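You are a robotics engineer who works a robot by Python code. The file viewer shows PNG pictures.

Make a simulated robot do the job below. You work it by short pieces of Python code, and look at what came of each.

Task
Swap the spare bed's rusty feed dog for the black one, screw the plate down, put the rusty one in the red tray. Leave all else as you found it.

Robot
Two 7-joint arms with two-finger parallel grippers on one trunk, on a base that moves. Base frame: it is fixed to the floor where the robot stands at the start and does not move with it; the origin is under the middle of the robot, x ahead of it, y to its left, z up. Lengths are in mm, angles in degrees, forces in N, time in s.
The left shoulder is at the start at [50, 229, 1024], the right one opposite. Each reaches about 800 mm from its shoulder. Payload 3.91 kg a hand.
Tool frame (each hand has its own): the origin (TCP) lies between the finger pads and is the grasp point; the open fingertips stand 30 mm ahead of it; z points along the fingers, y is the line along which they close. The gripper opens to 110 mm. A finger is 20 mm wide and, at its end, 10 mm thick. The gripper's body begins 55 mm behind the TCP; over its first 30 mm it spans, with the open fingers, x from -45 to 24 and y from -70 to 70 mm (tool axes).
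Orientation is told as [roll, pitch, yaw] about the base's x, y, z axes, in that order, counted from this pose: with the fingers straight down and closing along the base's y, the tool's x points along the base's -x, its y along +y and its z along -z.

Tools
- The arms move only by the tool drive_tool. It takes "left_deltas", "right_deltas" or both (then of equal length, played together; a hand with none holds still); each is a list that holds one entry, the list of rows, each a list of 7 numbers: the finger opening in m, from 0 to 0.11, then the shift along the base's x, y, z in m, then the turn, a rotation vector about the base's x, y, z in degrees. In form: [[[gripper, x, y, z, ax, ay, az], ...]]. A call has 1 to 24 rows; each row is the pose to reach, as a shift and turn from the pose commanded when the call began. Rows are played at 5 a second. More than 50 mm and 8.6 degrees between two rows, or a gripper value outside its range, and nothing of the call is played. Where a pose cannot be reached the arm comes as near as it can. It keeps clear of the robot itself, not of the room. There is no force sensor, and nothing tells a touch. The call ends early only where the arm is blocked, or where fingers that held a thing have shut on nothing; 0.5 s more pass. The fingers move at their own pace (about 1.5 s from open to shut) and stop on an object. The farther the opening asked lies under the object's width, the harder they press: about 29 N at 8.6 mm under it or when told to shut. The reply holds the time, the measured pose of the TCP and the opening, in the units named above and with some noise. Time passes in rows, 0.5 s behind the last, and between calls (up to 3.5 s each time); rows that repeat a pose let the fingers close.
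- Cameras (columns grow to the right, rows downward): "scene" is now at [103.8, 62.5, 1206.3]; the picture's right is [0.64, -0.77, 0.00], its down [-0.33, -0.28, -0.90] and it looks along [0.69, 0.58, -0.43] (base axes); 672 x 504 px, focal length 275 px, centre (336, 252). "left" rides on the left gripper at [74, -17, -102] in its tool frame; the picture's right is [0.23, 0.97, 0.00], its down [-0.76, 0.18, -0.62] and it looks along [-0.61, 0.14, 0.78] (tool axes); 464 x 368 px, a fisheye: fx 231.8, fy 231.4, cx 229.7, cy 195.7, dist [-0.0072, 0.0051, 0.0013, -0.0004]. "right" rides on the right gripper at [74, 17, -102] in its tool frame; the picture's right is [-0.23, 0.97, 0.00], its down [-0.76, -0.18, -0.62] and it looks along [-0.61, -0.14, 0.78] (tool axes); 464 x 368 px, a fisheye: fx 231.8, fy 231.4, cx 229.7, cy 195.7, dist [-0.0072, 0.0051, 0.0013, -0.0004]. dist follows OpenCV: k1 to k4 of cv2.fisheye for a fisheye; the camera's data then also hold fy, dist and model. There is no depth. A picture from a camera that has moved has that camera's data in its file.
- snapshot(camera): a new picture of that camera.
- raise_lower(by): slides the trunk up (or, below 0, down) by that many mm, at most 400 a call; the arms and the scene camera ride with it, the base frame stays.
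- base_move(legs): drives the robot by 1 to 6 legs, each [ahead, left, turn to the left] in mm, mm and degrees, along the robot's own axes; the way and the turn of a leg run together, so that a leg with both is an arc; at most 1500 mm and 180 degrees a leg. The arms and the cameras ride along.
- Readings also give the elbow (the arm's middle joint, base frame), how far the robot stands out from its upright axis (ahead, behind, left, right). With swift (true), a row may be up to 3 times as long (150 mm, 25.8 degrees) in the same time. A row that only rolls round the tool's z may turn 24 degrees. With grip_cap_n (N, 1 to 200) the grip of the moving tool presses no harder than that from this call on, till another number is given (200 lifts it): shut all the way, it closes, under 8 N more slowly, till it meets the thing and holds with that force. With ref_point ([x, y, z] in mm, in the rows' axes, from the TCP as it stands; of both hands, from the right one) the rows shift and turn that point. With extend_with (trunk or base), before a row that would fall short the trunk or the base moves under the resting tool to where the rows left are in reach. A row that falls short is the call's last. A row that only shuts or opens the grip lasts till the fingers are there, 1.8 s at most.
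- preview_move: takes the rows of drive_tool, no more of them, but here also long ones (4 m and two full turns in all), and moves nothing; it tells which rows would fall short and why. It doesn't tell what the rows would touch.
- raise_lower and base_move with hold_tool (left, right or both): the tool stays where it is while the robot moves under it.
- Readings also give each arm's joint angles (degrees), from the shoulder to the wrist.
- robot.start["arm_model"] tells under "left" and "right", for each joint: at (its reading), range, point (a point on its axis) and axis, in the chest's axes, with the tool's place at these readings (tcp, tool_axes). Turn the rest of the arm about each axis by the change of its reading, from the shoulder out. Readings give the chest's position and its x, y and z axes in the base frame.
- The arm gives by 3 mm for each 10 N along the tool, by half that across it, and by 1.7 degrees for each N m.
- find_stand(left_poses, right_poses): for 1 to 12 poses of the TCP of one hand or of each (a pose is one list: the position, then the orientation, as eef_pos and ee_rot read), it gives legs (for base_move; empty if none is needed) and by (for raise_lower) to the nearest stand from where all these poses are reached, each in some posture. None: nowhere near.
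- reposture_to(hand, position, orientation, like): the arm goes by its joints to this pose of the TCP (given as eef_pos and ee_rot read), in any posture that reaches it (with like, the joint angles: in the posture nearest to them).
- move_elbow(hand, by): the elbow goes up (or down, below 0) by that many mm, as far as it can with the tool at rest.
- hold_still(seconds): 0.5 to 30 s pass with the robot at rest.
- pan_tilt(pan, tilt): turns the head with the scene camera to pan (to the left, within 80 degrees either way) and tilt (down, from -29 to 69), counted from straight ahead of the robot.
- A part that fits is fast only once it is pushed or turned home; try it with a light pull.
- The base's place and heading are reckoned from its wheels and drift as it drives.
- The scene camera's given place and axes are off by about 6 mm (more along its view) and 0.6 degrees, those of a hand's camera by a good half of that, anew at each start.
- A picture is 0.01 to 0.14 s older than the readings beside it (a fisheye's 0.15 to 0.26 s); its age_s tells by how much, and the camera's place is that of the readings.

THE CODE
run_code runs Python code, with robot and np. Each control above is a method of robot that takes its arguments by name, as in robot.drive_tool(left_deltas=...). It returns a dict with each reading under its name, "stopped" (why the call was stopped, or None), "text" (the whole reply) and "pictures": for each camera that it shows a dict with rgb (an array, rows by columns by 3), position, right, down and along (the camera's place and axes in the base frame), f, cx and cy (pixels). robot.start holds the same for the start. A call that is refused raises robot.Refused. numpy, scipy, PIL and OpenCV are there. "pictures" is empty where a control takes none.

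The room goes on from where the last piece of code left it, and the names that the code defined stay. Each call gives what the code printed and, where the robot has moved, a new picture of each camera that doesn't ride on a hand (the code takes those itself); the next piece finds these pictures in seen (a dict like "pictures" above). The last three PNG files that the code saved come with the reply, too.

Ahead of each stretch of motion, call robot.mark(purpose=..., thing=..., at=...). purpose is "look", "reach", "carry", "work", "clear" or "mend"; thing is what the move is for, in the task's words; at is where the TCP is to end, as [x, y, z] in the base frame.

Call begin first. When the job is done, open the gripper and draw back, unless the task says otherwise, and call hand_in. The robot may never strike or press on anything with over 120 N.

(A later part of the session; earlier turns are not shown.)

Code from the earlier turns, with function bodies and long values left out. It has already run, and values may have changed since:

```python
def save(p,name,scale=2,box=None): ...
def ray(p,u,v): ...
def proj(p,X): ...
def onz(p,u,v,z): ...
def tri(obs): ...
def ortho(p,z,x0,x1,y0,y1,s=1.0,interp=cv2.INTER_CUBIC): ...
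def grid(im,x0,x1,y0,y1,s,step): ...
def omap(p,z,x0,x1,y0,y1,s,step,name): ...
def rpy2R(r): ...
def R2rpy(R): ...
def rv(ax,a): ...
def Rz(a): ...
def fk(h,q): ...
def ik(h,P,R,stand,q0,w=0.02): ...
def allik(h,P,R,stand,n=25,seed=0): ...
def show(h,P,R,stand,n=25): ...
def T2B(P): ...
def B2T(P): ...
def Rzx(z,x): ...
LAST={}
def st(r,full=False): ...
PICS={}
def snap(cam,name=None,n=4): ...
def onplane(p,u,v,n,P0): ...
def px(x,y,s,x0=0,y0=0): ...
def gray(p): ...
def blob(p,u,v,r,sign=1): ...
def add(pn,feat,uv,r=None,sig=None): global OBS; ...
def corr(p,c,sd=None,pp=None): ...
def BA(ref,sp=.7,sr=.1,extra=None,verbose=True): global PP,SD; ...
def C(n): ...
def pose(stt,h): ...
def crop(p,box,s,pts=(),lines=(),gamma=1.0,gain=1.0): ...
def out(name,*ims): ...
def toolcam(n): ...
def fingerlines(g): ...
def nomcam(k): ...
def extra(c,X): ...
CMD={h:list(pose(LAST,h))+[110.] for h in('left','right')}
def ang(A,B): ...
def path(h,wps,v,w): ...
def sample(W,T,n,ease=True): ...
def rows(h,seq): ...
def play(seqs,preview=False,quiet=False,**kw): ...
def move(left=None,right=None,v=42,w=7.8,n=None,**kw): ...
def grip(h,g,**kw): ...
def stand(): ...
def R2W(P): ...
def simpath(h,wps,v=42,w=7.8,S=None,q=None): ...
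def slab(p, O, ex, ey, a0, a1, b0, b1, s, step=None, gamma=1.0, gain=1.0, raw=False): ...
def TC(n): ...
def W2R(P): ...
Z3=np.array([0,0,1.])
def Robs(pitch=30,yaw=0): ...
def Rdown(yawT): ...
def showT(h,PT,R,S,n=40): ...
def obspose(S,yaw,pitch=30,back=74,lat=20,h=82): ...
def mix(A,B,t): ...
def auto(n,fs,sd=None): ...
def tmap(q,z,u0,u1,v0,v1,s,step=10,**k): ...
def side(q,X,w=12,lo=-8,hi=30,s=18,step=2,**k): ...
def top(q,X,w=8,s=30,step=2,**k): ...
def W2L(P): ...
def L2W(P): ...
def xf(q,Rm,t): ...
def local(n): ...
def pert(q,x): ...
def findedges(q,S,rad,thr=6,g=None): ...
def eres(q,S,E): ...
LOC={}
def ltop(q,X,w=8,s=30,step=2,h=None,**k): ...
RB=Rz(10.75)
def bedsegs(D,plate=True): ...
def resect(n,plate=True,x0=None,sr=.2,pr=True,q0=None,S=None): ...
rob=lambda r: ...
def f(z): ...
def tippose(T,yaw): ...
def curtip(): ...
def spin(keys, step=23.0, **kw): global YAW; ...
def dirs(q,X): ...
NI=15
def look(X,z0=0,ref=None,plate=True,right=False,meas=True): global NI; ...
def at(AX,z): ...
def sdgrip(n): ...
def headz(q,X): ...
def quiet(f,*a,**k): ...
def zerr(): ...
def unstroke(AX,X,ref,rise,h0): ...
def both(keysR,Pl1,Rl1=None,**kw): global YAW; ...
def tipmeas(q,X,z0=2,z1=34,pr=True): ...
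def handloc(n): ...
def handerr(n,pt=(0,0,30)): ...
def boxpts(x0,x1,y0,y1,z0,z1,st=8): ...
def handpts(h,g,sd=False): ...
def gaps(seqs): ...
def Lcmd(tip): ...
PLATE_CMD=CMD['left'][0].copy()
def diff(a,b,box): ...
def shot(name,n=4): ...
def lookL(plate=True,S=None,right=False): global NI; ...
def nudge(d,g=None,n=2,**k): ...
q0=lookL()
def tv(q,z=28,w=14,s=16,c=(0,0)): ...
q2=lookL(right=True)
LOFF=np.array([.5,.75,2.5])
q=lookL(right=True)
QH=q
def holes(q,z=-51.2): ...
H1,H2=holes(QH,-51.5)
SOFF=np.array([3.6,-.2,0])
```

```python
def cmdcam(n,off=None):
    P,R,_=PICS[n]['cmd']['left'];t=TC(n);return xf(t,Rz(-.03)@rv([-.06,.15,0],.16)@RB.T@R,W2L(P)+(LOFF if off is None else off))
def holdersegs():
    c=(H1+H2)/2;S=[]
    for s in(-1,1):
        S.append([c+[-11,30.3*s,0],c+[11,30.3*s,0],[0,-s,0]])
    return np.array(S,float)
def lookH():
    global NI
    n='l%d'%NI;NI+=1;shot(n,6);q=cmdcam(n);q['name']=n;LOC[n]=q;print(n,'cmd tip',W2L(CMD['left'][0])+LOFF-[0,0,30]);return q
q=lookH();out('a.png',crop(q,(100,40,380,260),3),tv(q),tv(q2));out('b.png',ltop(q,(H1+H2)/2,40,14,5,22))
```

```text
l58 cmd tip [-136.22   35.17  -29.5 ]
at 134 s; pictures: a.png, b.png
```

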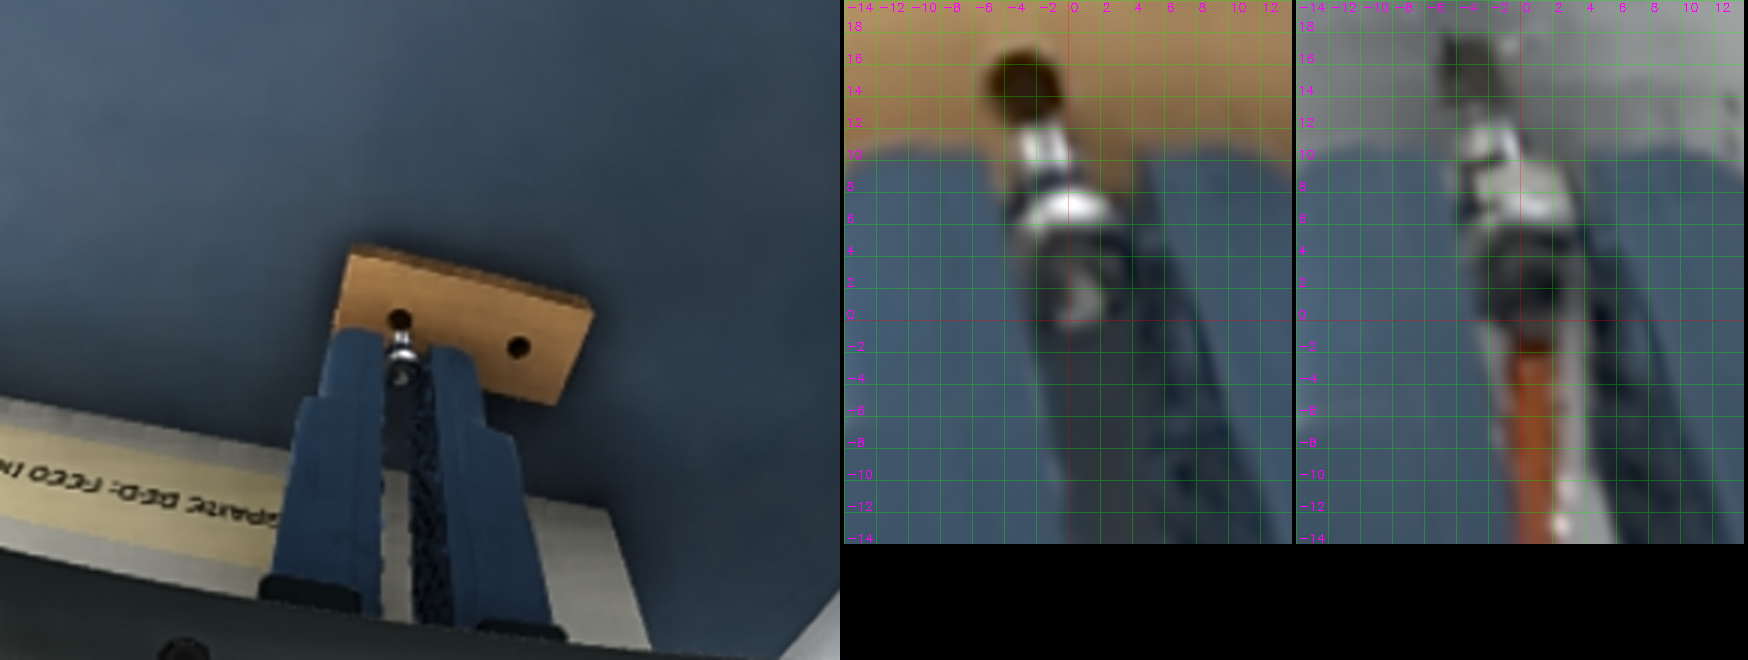

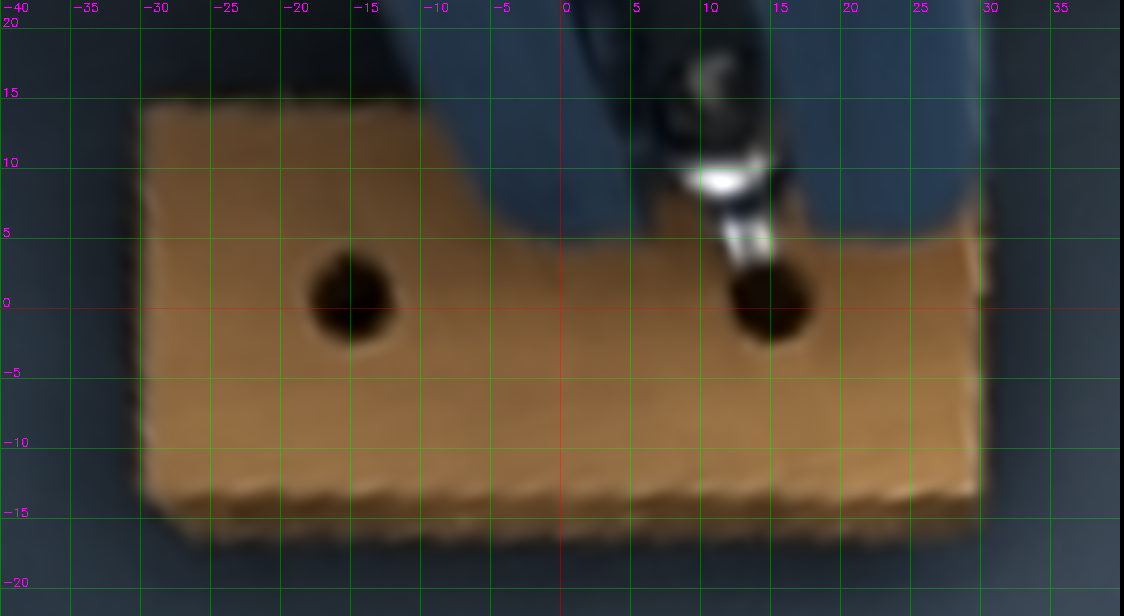

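```python
P=CMD['left'][0]+RB@[.4,-.1,0]
move(left=[(P-Z3*7,None,0,4),(P-Z3*16.5,None,0,3)],n=6,quiet=True);print(LAST['left_finger_gap'])
q=lookH();out('a.png',crop(q,(100,40,380,260),3),tv(q),tv(q0));out('b.png',ltop(q,(H1+H2)/2,40,14,5,22))
```

```text
!! ["left joints allow a turn about the tool's z of: [210.0, -160.0]"] None
  err left [ 0.82 -0.37  2.1 ] [-0.14  0.18 -0.03]
8.3
l59 cmd tip [-135.82   35.07  -46.  ]
at 136 s; pictures: scene, a.png, b.png
```

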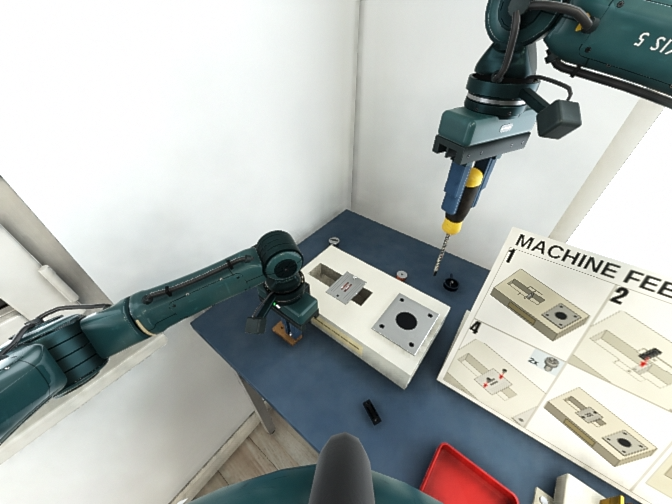

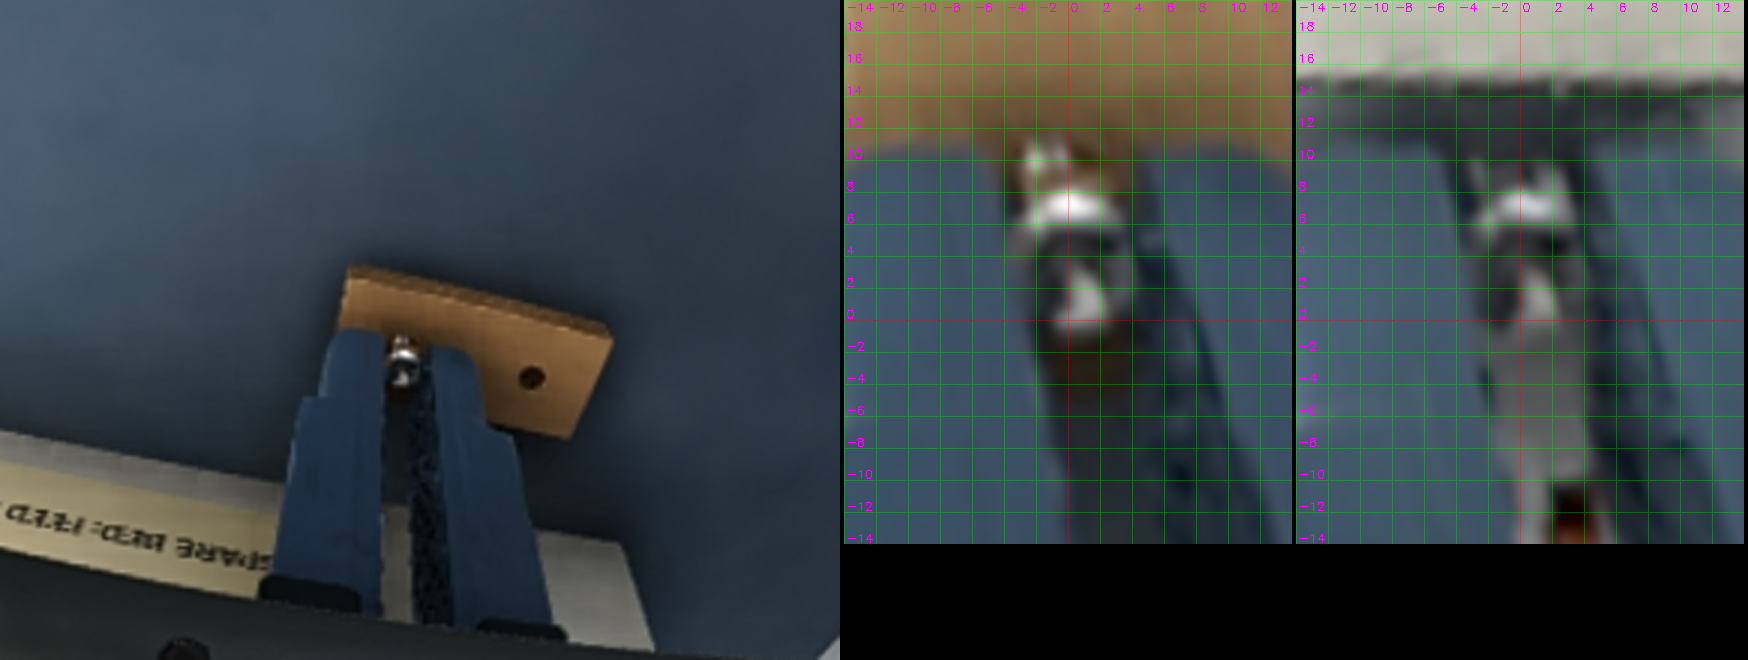

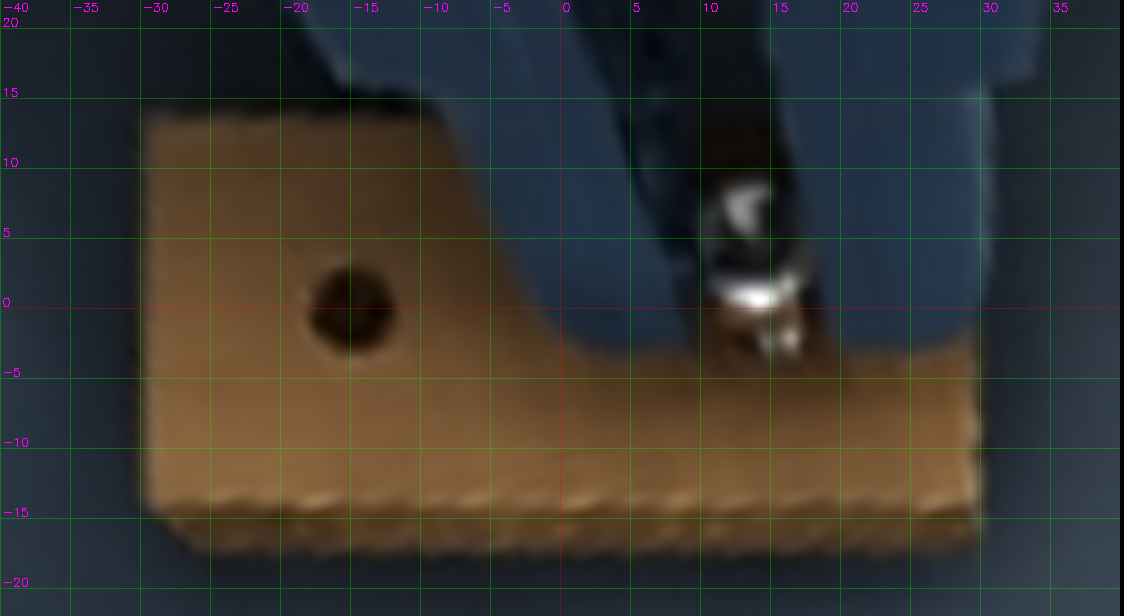

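```python
HOLD2=CMD['left'][0].copy()
robot.mark(purpose='clear',thing='near plate screw',at=(HOLD2+Z3*60).round().tolist())
grip('left',20,quiet=True);qa=lookH()
robot.mark(purpose='reach',thing='far plate screw',at=Lcmd([34.4,0,4.4]).round().tolist())
wl=[(HOLD2+Z3*40,None,20,25),(Lcmd([-115,28,22]),None,20),(Lcmd([10,0,22]),None,20),(Lcmd([34.4,0,17]),None,20,20),(Lcmd([34.4,0,4.3]),None,20,7)]
move(left=wl)
out('a.png',tv(q),tv(qa))
```

```text
!! ["left joints allow a turn about the tool's z of: [210.0, -160.0]"] None
  err left [-0.48  0.43 -0.8 ] [-0.04  0.2  -0.03]
l60 cmd tip [-135.82   35.07  -46.  ]
left [725.0, 558.0, 871.1] [0.0, 0.2, 11.0] gap 20.1 q [70, -1, -69, 52, 61, -94, 16] elbT [ 523.  471. 1054.]
right [770.5, 409.4, 1110.3] [0.0, -0.2, 75.8] gap 29.3 q [107, 33, -88, 88, -76, 102, -155] elbT [ 812.  -37. 1233.]
t 138.8 base [320.1, 177.2, 44.0] chest [319.8, 179.4, 1152.2]
!! ["left joints allow a turn about the tool's z of: [190.0, -180.0]"] None
  err left [-0.25 -1.57  0.3 ] [-0.04  0.2  -0.03]
  err right [-0.5  -0.24  0.3 ] [ 0.19 -0.05 -0.2 ]
at 139 s; pictures: scene, a.png
```

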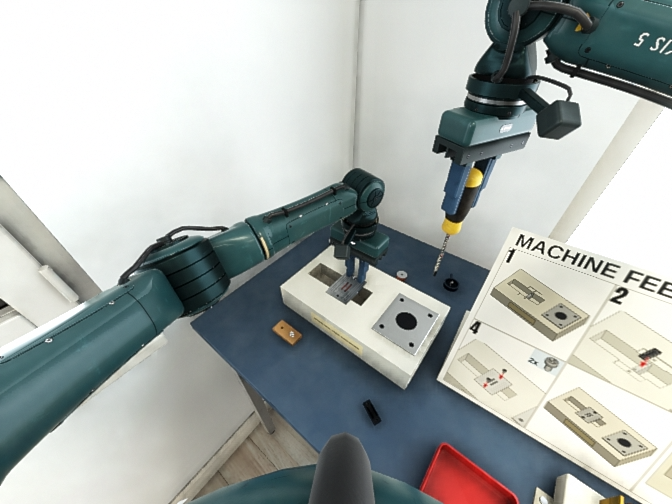

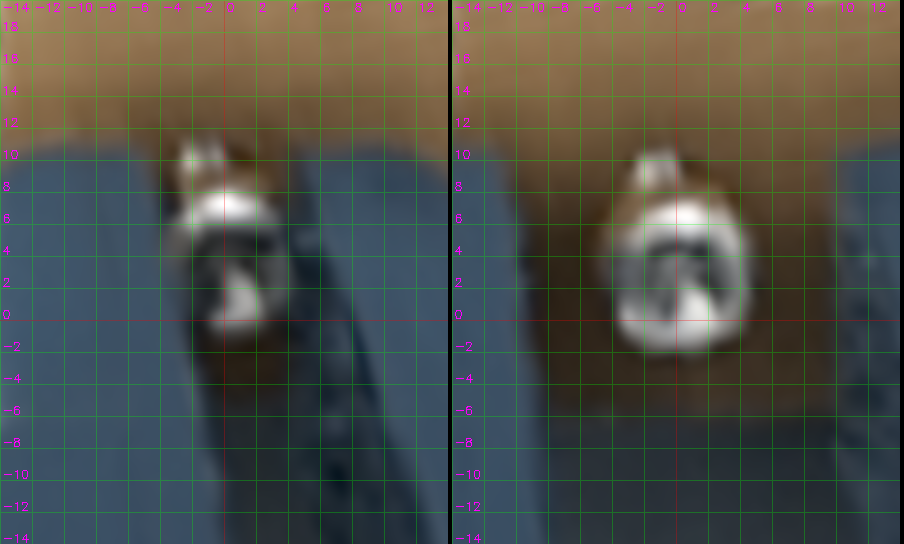

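```python
q=lookL(right=True);out('a.png',crop(q,(100,0,380,260),3),tv(q));out('b.png',crop(C('r'+q['name'][1:]),(335,85,395,140),10))
```

```text
l61 point [33.46 -1.37  7.29] minus cmd [-0.44 -0.62  5.49] rot [-0.11  0.33 -0.03]
at 139 s; pictures: a.png, b.png
```

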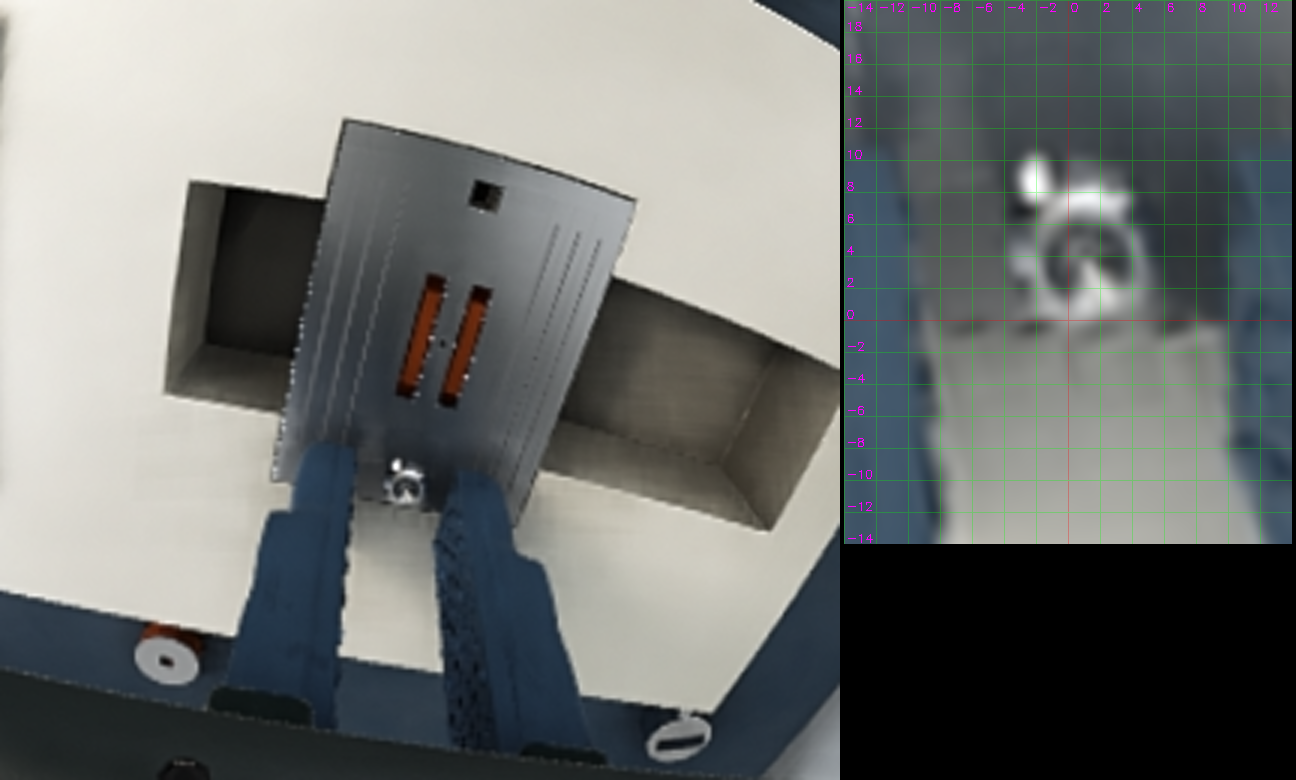

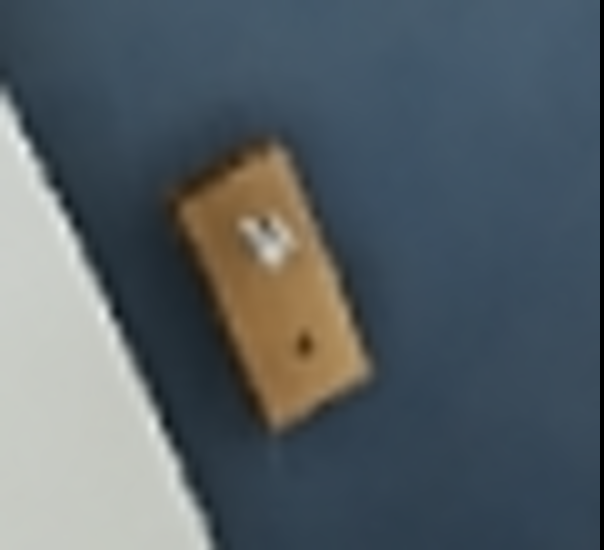

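```python
print(q['age_s'])
def settle(): 
    r=robot.hold_still(seconds=.5);LAST.update({k:v for k,v in r.items() if k not in('pictures','text')})
settle();print(LAST['time'],np.array(LAST['left_eef_pos'])-CMD['left'][0])
q=lookL();print(q['age_s']);out('a.png',tv(q),tv(LOC['l53']))
```

```text
0.187
139.3 [-0.25 -1.47  0.5 ]
l62 point [33.52 -0.86  5.19] minus cmd [-0.38 -0.11  3.39] rot [-0.11  0.28 -0.01]
0.165
at 139 s; pictures: scene, a.png
```

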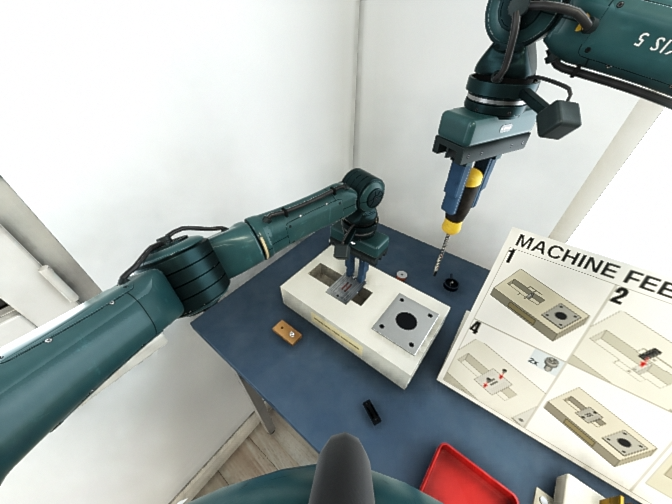

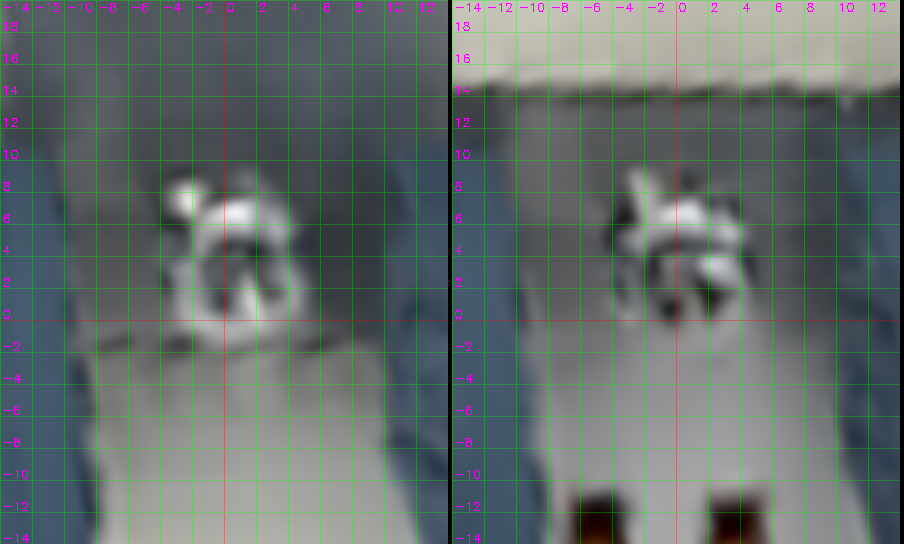

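```python
def fine(wps,g=None,v=30,n=None,**k):
    # left-hand move with a slow last row, so that the picture behind it is not stale
    W,T=path('left',wps,v,7.8);n=n or max(1,int(np.ceil(T[-1]+(1 if T[-1]>3 else 0))));s=sample(W,T,n)
    prev=s[-2][0] if n>1 else CMD['left'][0];d=prev-s[-1][0];d=d/max(np.linalg.norm(d),1e-6)*min(.15,np.linalg.norm(d)*.1)
    s=s[:-1]+[(s[-1][0]+d,s[-1][1],s[-1][2]),s[-1]];return play({'left':s},quiet=True,**k)
def rel(d): return CMD['left'][0]+RB@np.array(d,float)
fine([(rel([.7,.8,-1.]),None,14)])
grip('left',0,quiet=True);print('gap',LAST['left_finger_gap']);q0=lookL();SF_G=q0['name'];SF_CMD=CMD['left'][0].copy()
robot.mark(purpose='carry',thing='far plate screw to the wooden holder',at=Lcmd(H1+SOFF+[0,0,7]).round().tolist())
fine([(rel([0,0,8]),None,0,2.5),(rel([0,0,20]),None,0,6)]);print('gap',LAST['left_finger_gap']);q1=lookL();SF_UP=q1['name']
out('a.png',tv(q0),tv(q1))
```

```text
!! ["left joints allow a turn about the tool's z of: [190.0, -180.0]"] None
  err left [-0.49 -1.58  1.7 ] [-0.04  0.2  -0.03]
!! ["left joints allow a turn about the tool's z of: [190.0, -180.0]"] None
  err left [-0.49 -1.68  1.5 ] [-0.14  0.18 -0.03]
gap 8.2
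l63 point [34.22 -0.16  3.86] minus cmd [-0.38 -0.21  3.06] rot [-0.11  0.19 -0.01]
!! ["left joints allow a turn about the tool's z of: [190.0, -180.0]"] None
  err left [0.91 0.42 1.5 ] [-0.14  0.18 -0.03]
gap 8.2
l64 point [34.68  0.25 23.  ] minus cmd [0.08 0.2  2.2 ] rot [-0.03  0.16  0.02]
at 143 s; pictures: scene, a.png
```

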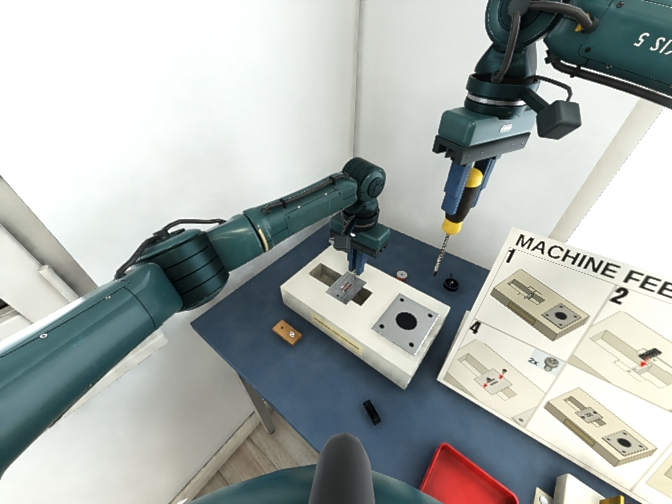

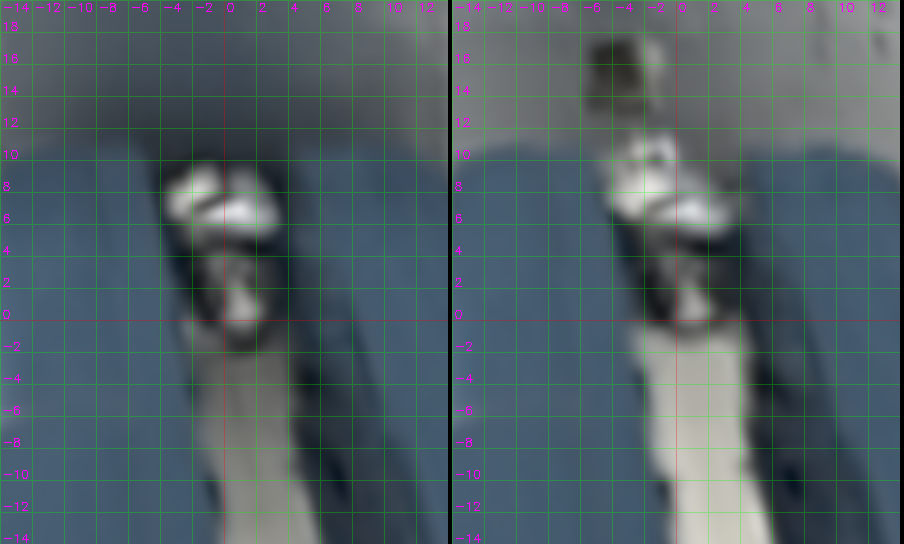

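```python
def hole1(q,X):
    uv=proj(q,X)[0];uv=blob(q,*blob(q,*uv,7.5),6.5);return onz(q,*uv,X[2])-X
for n in('l58','l59','l60'): print(n,hole1(LOC[n],H1))
P=HOLD2+RB@(H1-H2)+RB@[-.3,0,0]
fine([(Lcmd([-40,25,27]),None,0),(Lcmd([-118,60,22]),None,0),(P+Z3*42,None,0),(P+Z3*15,None,0,18)],v=36)
q=lookH();print(B2T(LAST['left_elbow']));out('a.png',crop(q,(100,40,380,260),3),tv(q));out('b.png',ltop(q,(H1+H2)/2,40,14,5,22))
```

```text
l58 [ 0.76 -0.14  0.  ]
l59 [ 0.01 -0.26  0.  ]
l60 [1.01 0.12 0.  ]
!! ["left joints allow a turn about the tool's z of: [200.0, -160.0]"] None
  err left [ 0.76 -0.24 -0.1 ] [-0.14  0.18 -0.03]
l65 cmd tip [-136.17   65.03  -31.  ]
[ 371.63  586.97 1003.8 ]
at 145 s; pictures: scene, a.png, b.png
```

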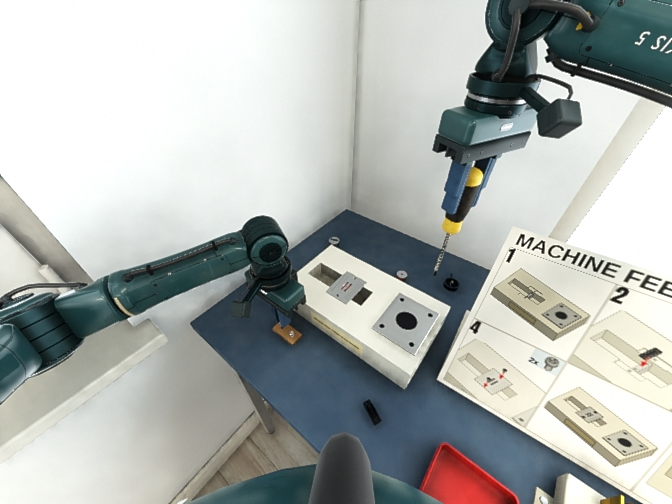

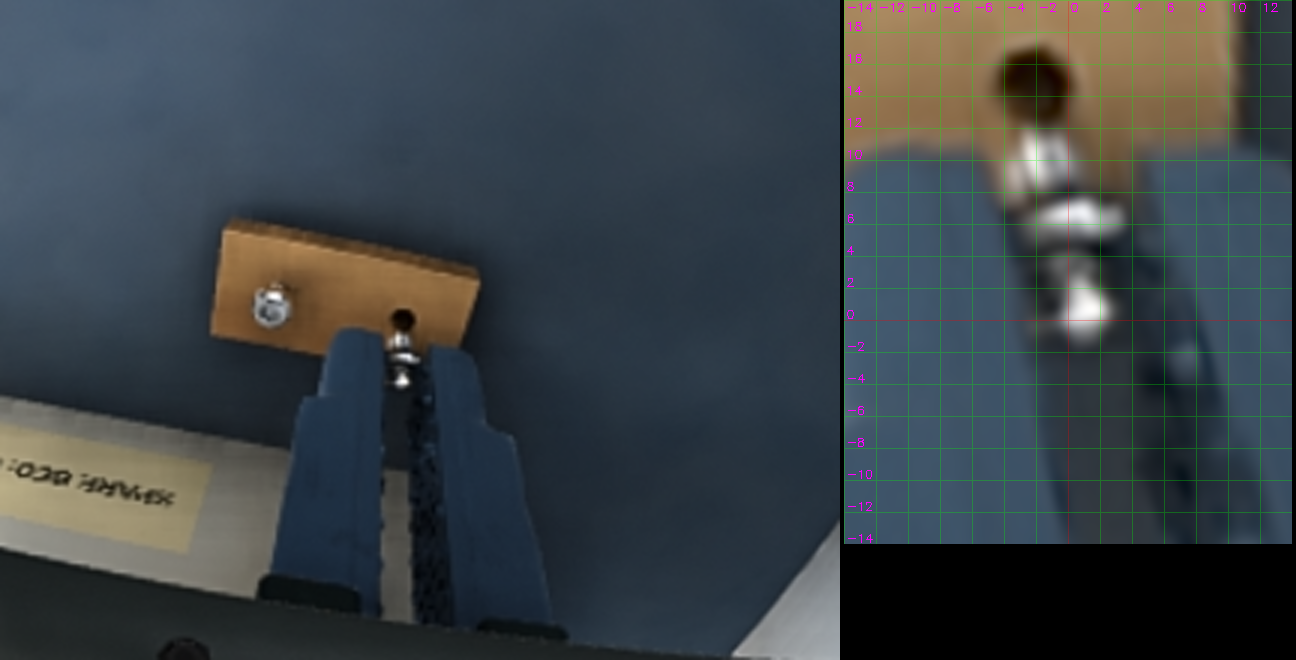

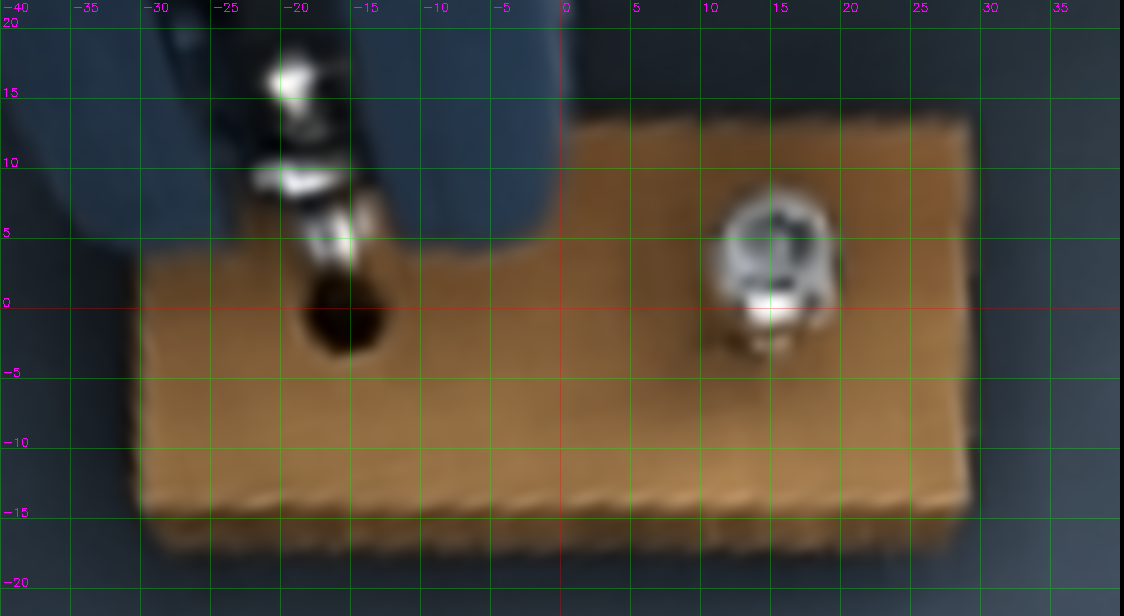

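```python
fine([(rel([-.5,.4,-4]),None,0,4),(rel([-.5,.4,-14.3]),None,0,3)])
q=lookH();print(LAST['left_finger_gap']);out('a.png',tv(LOC['l65']),tv(q),tv(LOC['l59']));out('b.png',ltop(q,(H1+H2)/2,40,14,5,22))
```

```text
!! ["left joints allow a turn about the tool's z of: [200.0, -160.0]"] None
  err left [-0.38 -0.63  1.6 ] [-0.14  0.18 -0.03]
l66 cmd tip [-136.67   65.43  -45.3 ]
8.2
at 147 s; pictures: scene, a.png, b.png
```

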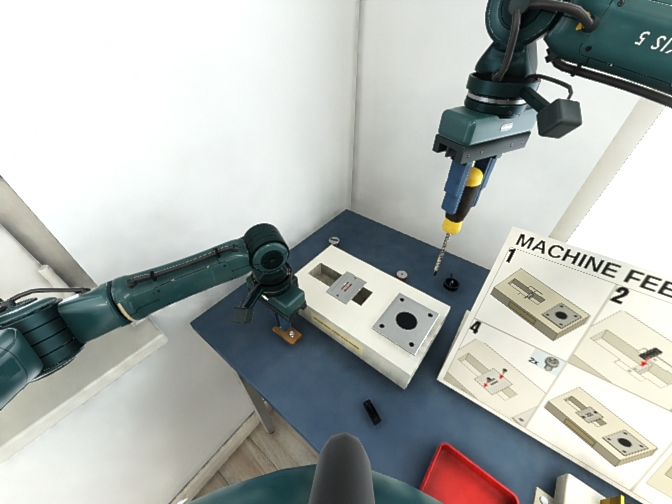

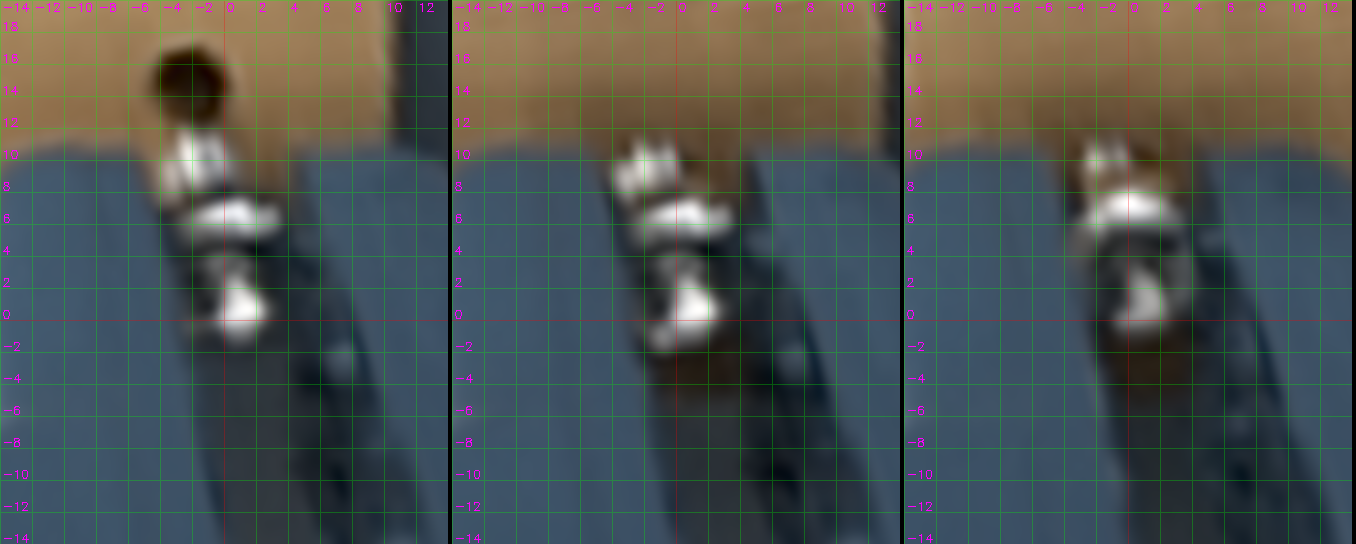

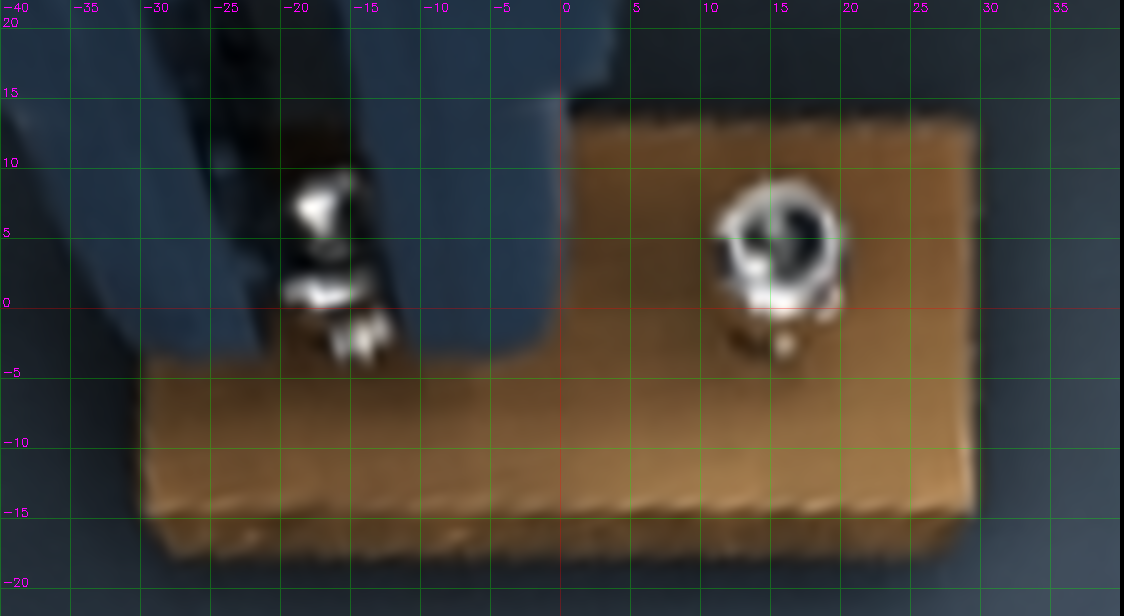

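```python
HOLD1=CMD['left'][0].copy()
robot.mark(purpose='clear',thing='far plate screw',at=(HOLD1+Z3*40).round().tolist())
grip('left',18,quiet=True);qa=lookH()
robot.mark(purpose='reach',thing='plate',at=(PLATE_CMD+Z3*3).round().tolist())
PG=PLATE_CMD+Z3*3
fine([(HOLD1+Z3*14,None,18,14),(HOLD1+Z3*45,None,24,30),(Lcmd([-112,55,24]),None,40),(PG+RB@[-22,6,26],None,64),(PG+Z3*16,None,64,20),(PG,None,64,7)],v=40)
q=lookL(right=True);print(LAST['left_finger_gap'])
out('a.png',ltop(qa,(H1+H2)/2,35,10,5,22),crop(C('r'+q['name'][1:]),(335,85,395,140),9));out('b.png',crop(q,(100,20,380,260),3))
```

```text
!! ["left joints allow a turn about the tool's z of: [200.0, -160.0]"] None
  err left [-0.18 -0.33  1.9 ] [-0.04  0.2  -0.03]
l67 cmd tip [-136.67   65.43  -45.3 ]
!! ["left joints allow a turn about the tool's z of: [190.0, -180.0]"] None
  err left [ 1.22 -0.04  0.8 ] [-0.16  0.28 -0.03]
l68 point [ 1.12 -0.92 -3.2 ] minus cmd [0.12 0.13 3.4 ] rot [-0.17  0.3  -0.04]
64.1
at 150 s; pictures: scene, a.png, b.png
```

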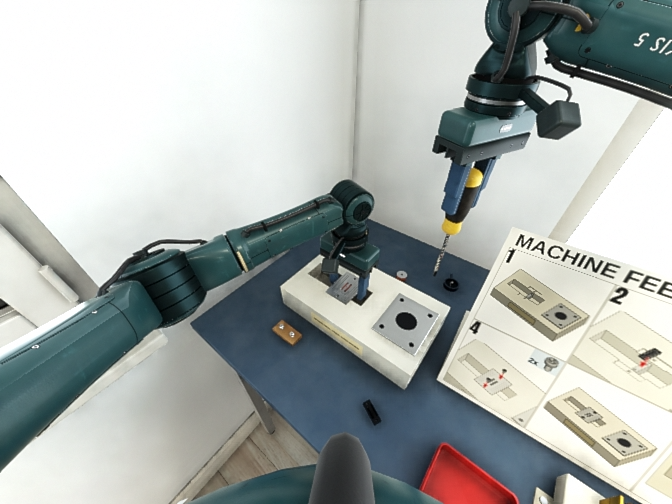

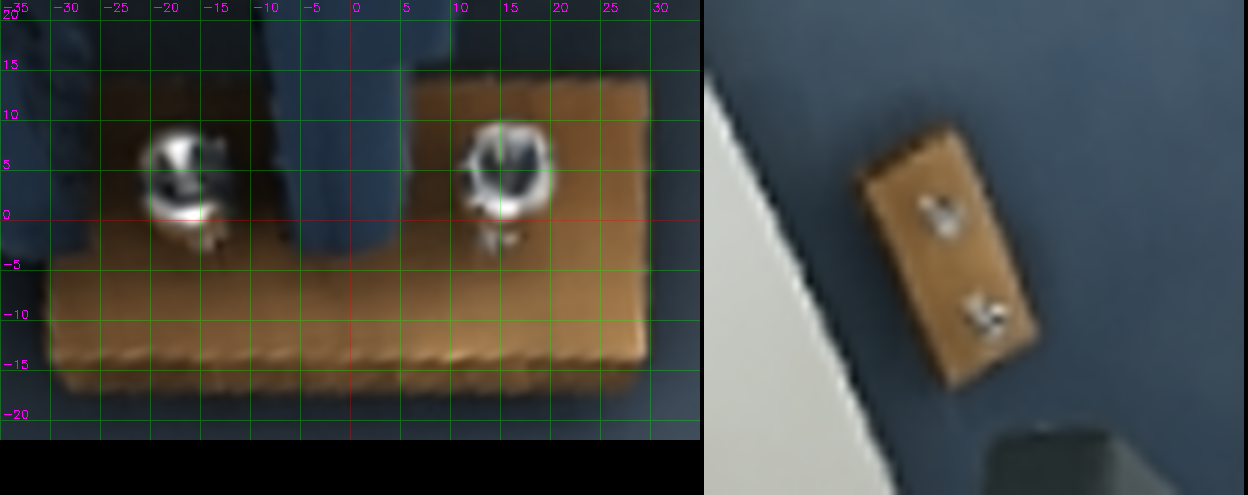

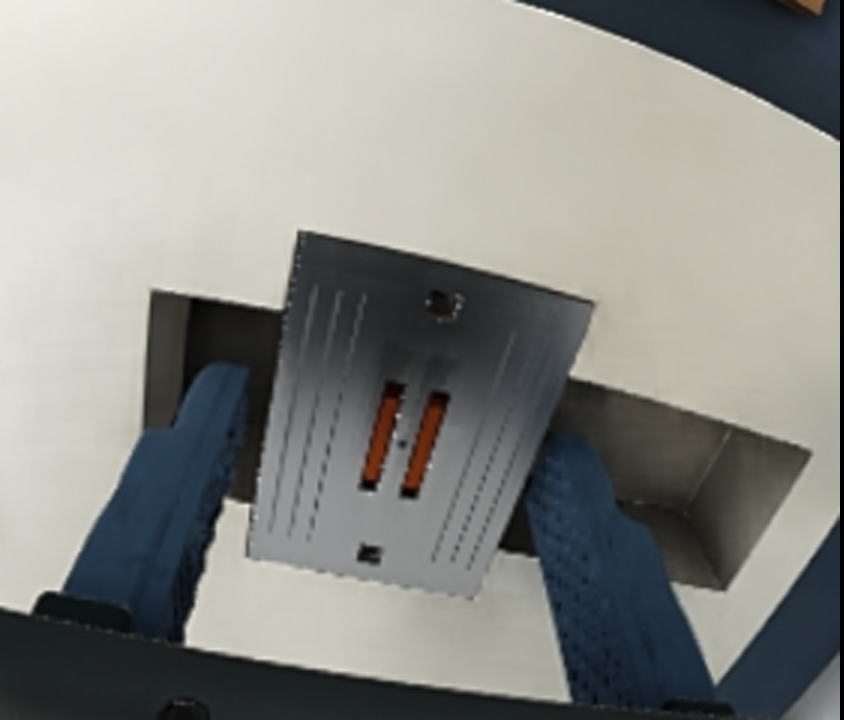

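```python
nudge([-.3,.8,-.6],61,n=1)
grip('left',0,grip_cap_n=22,quiet=True);print('gap',LAST['left_finger_gap']);q0=lookL();PLATE_G=q0['name'];PLATE_CMD=CMD['left'][0].copy()
robot.mark(purpose='carry',thing='plate',at=(PLATE_CMD+RB@[0,50.5,3]).round().tolist())
r=fine([(rel([0,0,12]),None,0,3)]);print('gap',LAST['left_finger_gap'])
q1=lookL(False)
out('a.png',crop(q0,(160,80,320,240),4.5),crop(q1,(160,80,320,240),4.5))
if not r['stopped'] and LAST['left_finger_gap']>54 and q1['tip'][2]-q0['tip'][2]>10:
    fine([(rel([0,50.5,-1]),None,0,14)]);q2=lookL(False,right=True);out('b.png',crop(q2,(60,20,380,260),4))
```

```text
!! ["left joints allow a turn about the tool's z of: [190.0, -180.0]"] None
  err left [-0.64  0.43  1.  ] [-0.16  0.28 -0.03]
!! ["left joints allow a turn about the tool's z of: [190.0, -180.0]"] None
  err left [-0.54  0.23  1.  ] [-0.37  0.34 -0.13]
gap 55.4
l69 point [ 0.56 -0.13 -3.79] minus cmd [-0.14  0.12  3.41] rot [-0.2   0.26 -0.09]
!! ["left joints allow a turn about the tool's z of: [190.0, -180.0]"] None
  err left [ 0.36 -0.17 -0.5 ] [-0.37  0.34 -0.13]
gap 55.4
l70 point [1.39 0.45 7.16] minus cmd [0.69 0.7  2.36] rot [-0.15  0.3  -0.06]
!! ["left joints allow a turn about the tool's z of: [190.0, -190.0]"] None
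  err left [-0.62  0.72  0.6 ] [-0.02  0.1  -0.03]
l71 point [ 0.57 49.91  6.62] minus cmd [-0.13 -0.34  2.82] rot [ 0.    0.1  -0.09]
at 154 s; pictures: scene, a.png, b.png
```

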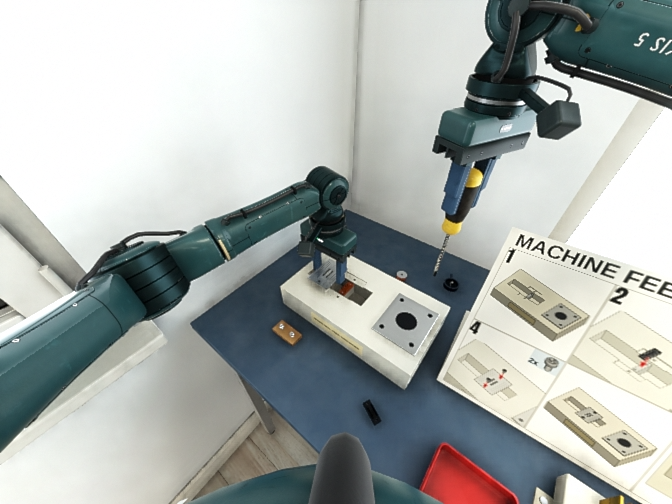

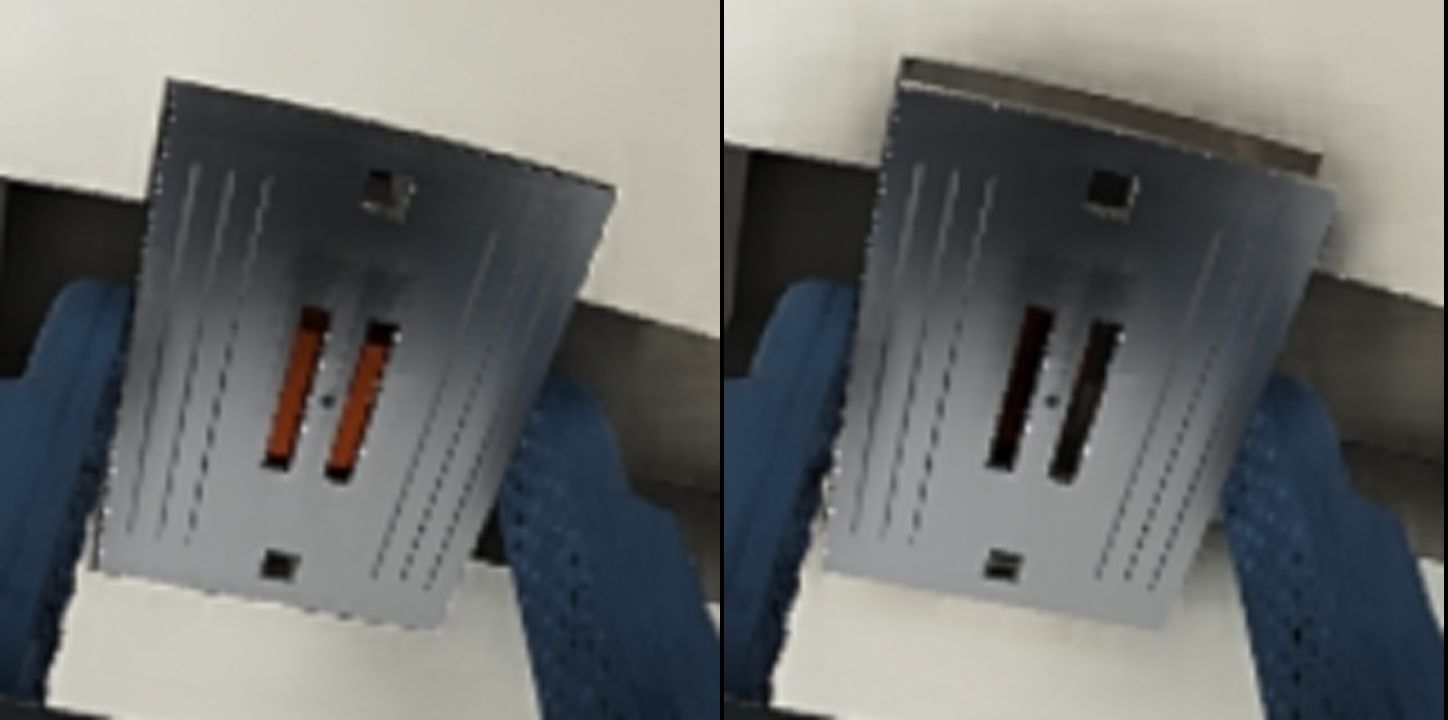

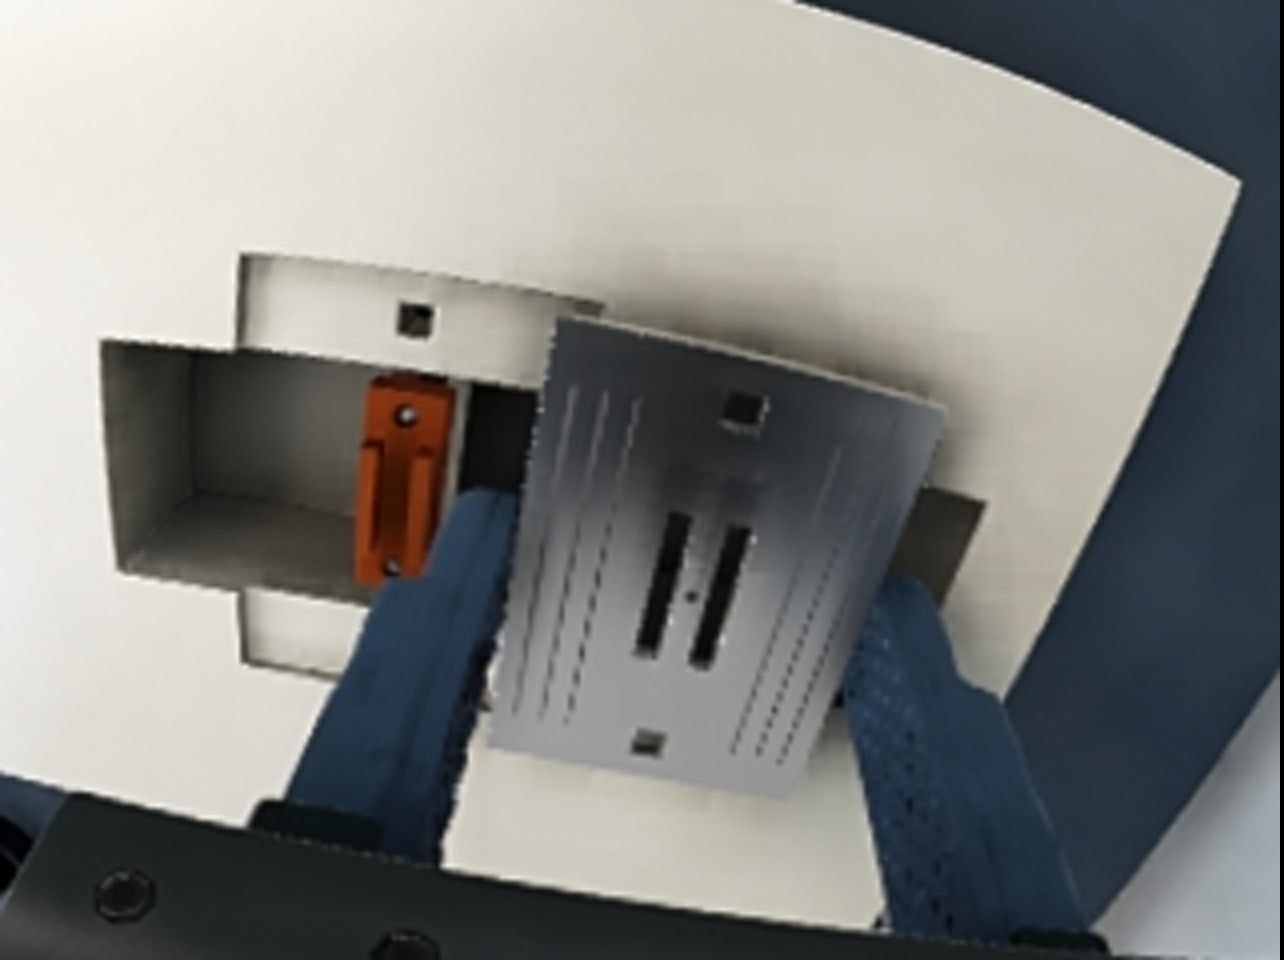

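```python
out('c.png',ltop(q2,[0,0,0],60,10,5,45))
fine([(rel([0,1.7,-8.2]),None,0,3)]);q3=lookL(False)
out('a.png',crop(q2,(160,80,360,240),3.5),crop(q3,(160,80,360,240),3.5))
```

```text
!! ["left joints allow a turn about the tool's z of: [190.0, -190.0]"] None
  err left [ 0.9  -0.95  1.8 ] [-0.02  0.1  -0.03]
l72 point [ 1.27 51.97 -0.9 ] minus cmd [0.57 0.02 3.5 ] rot [ 0.04  0.01 -0.15]
at 155 s; pictures: scene, c.png, a.png
```

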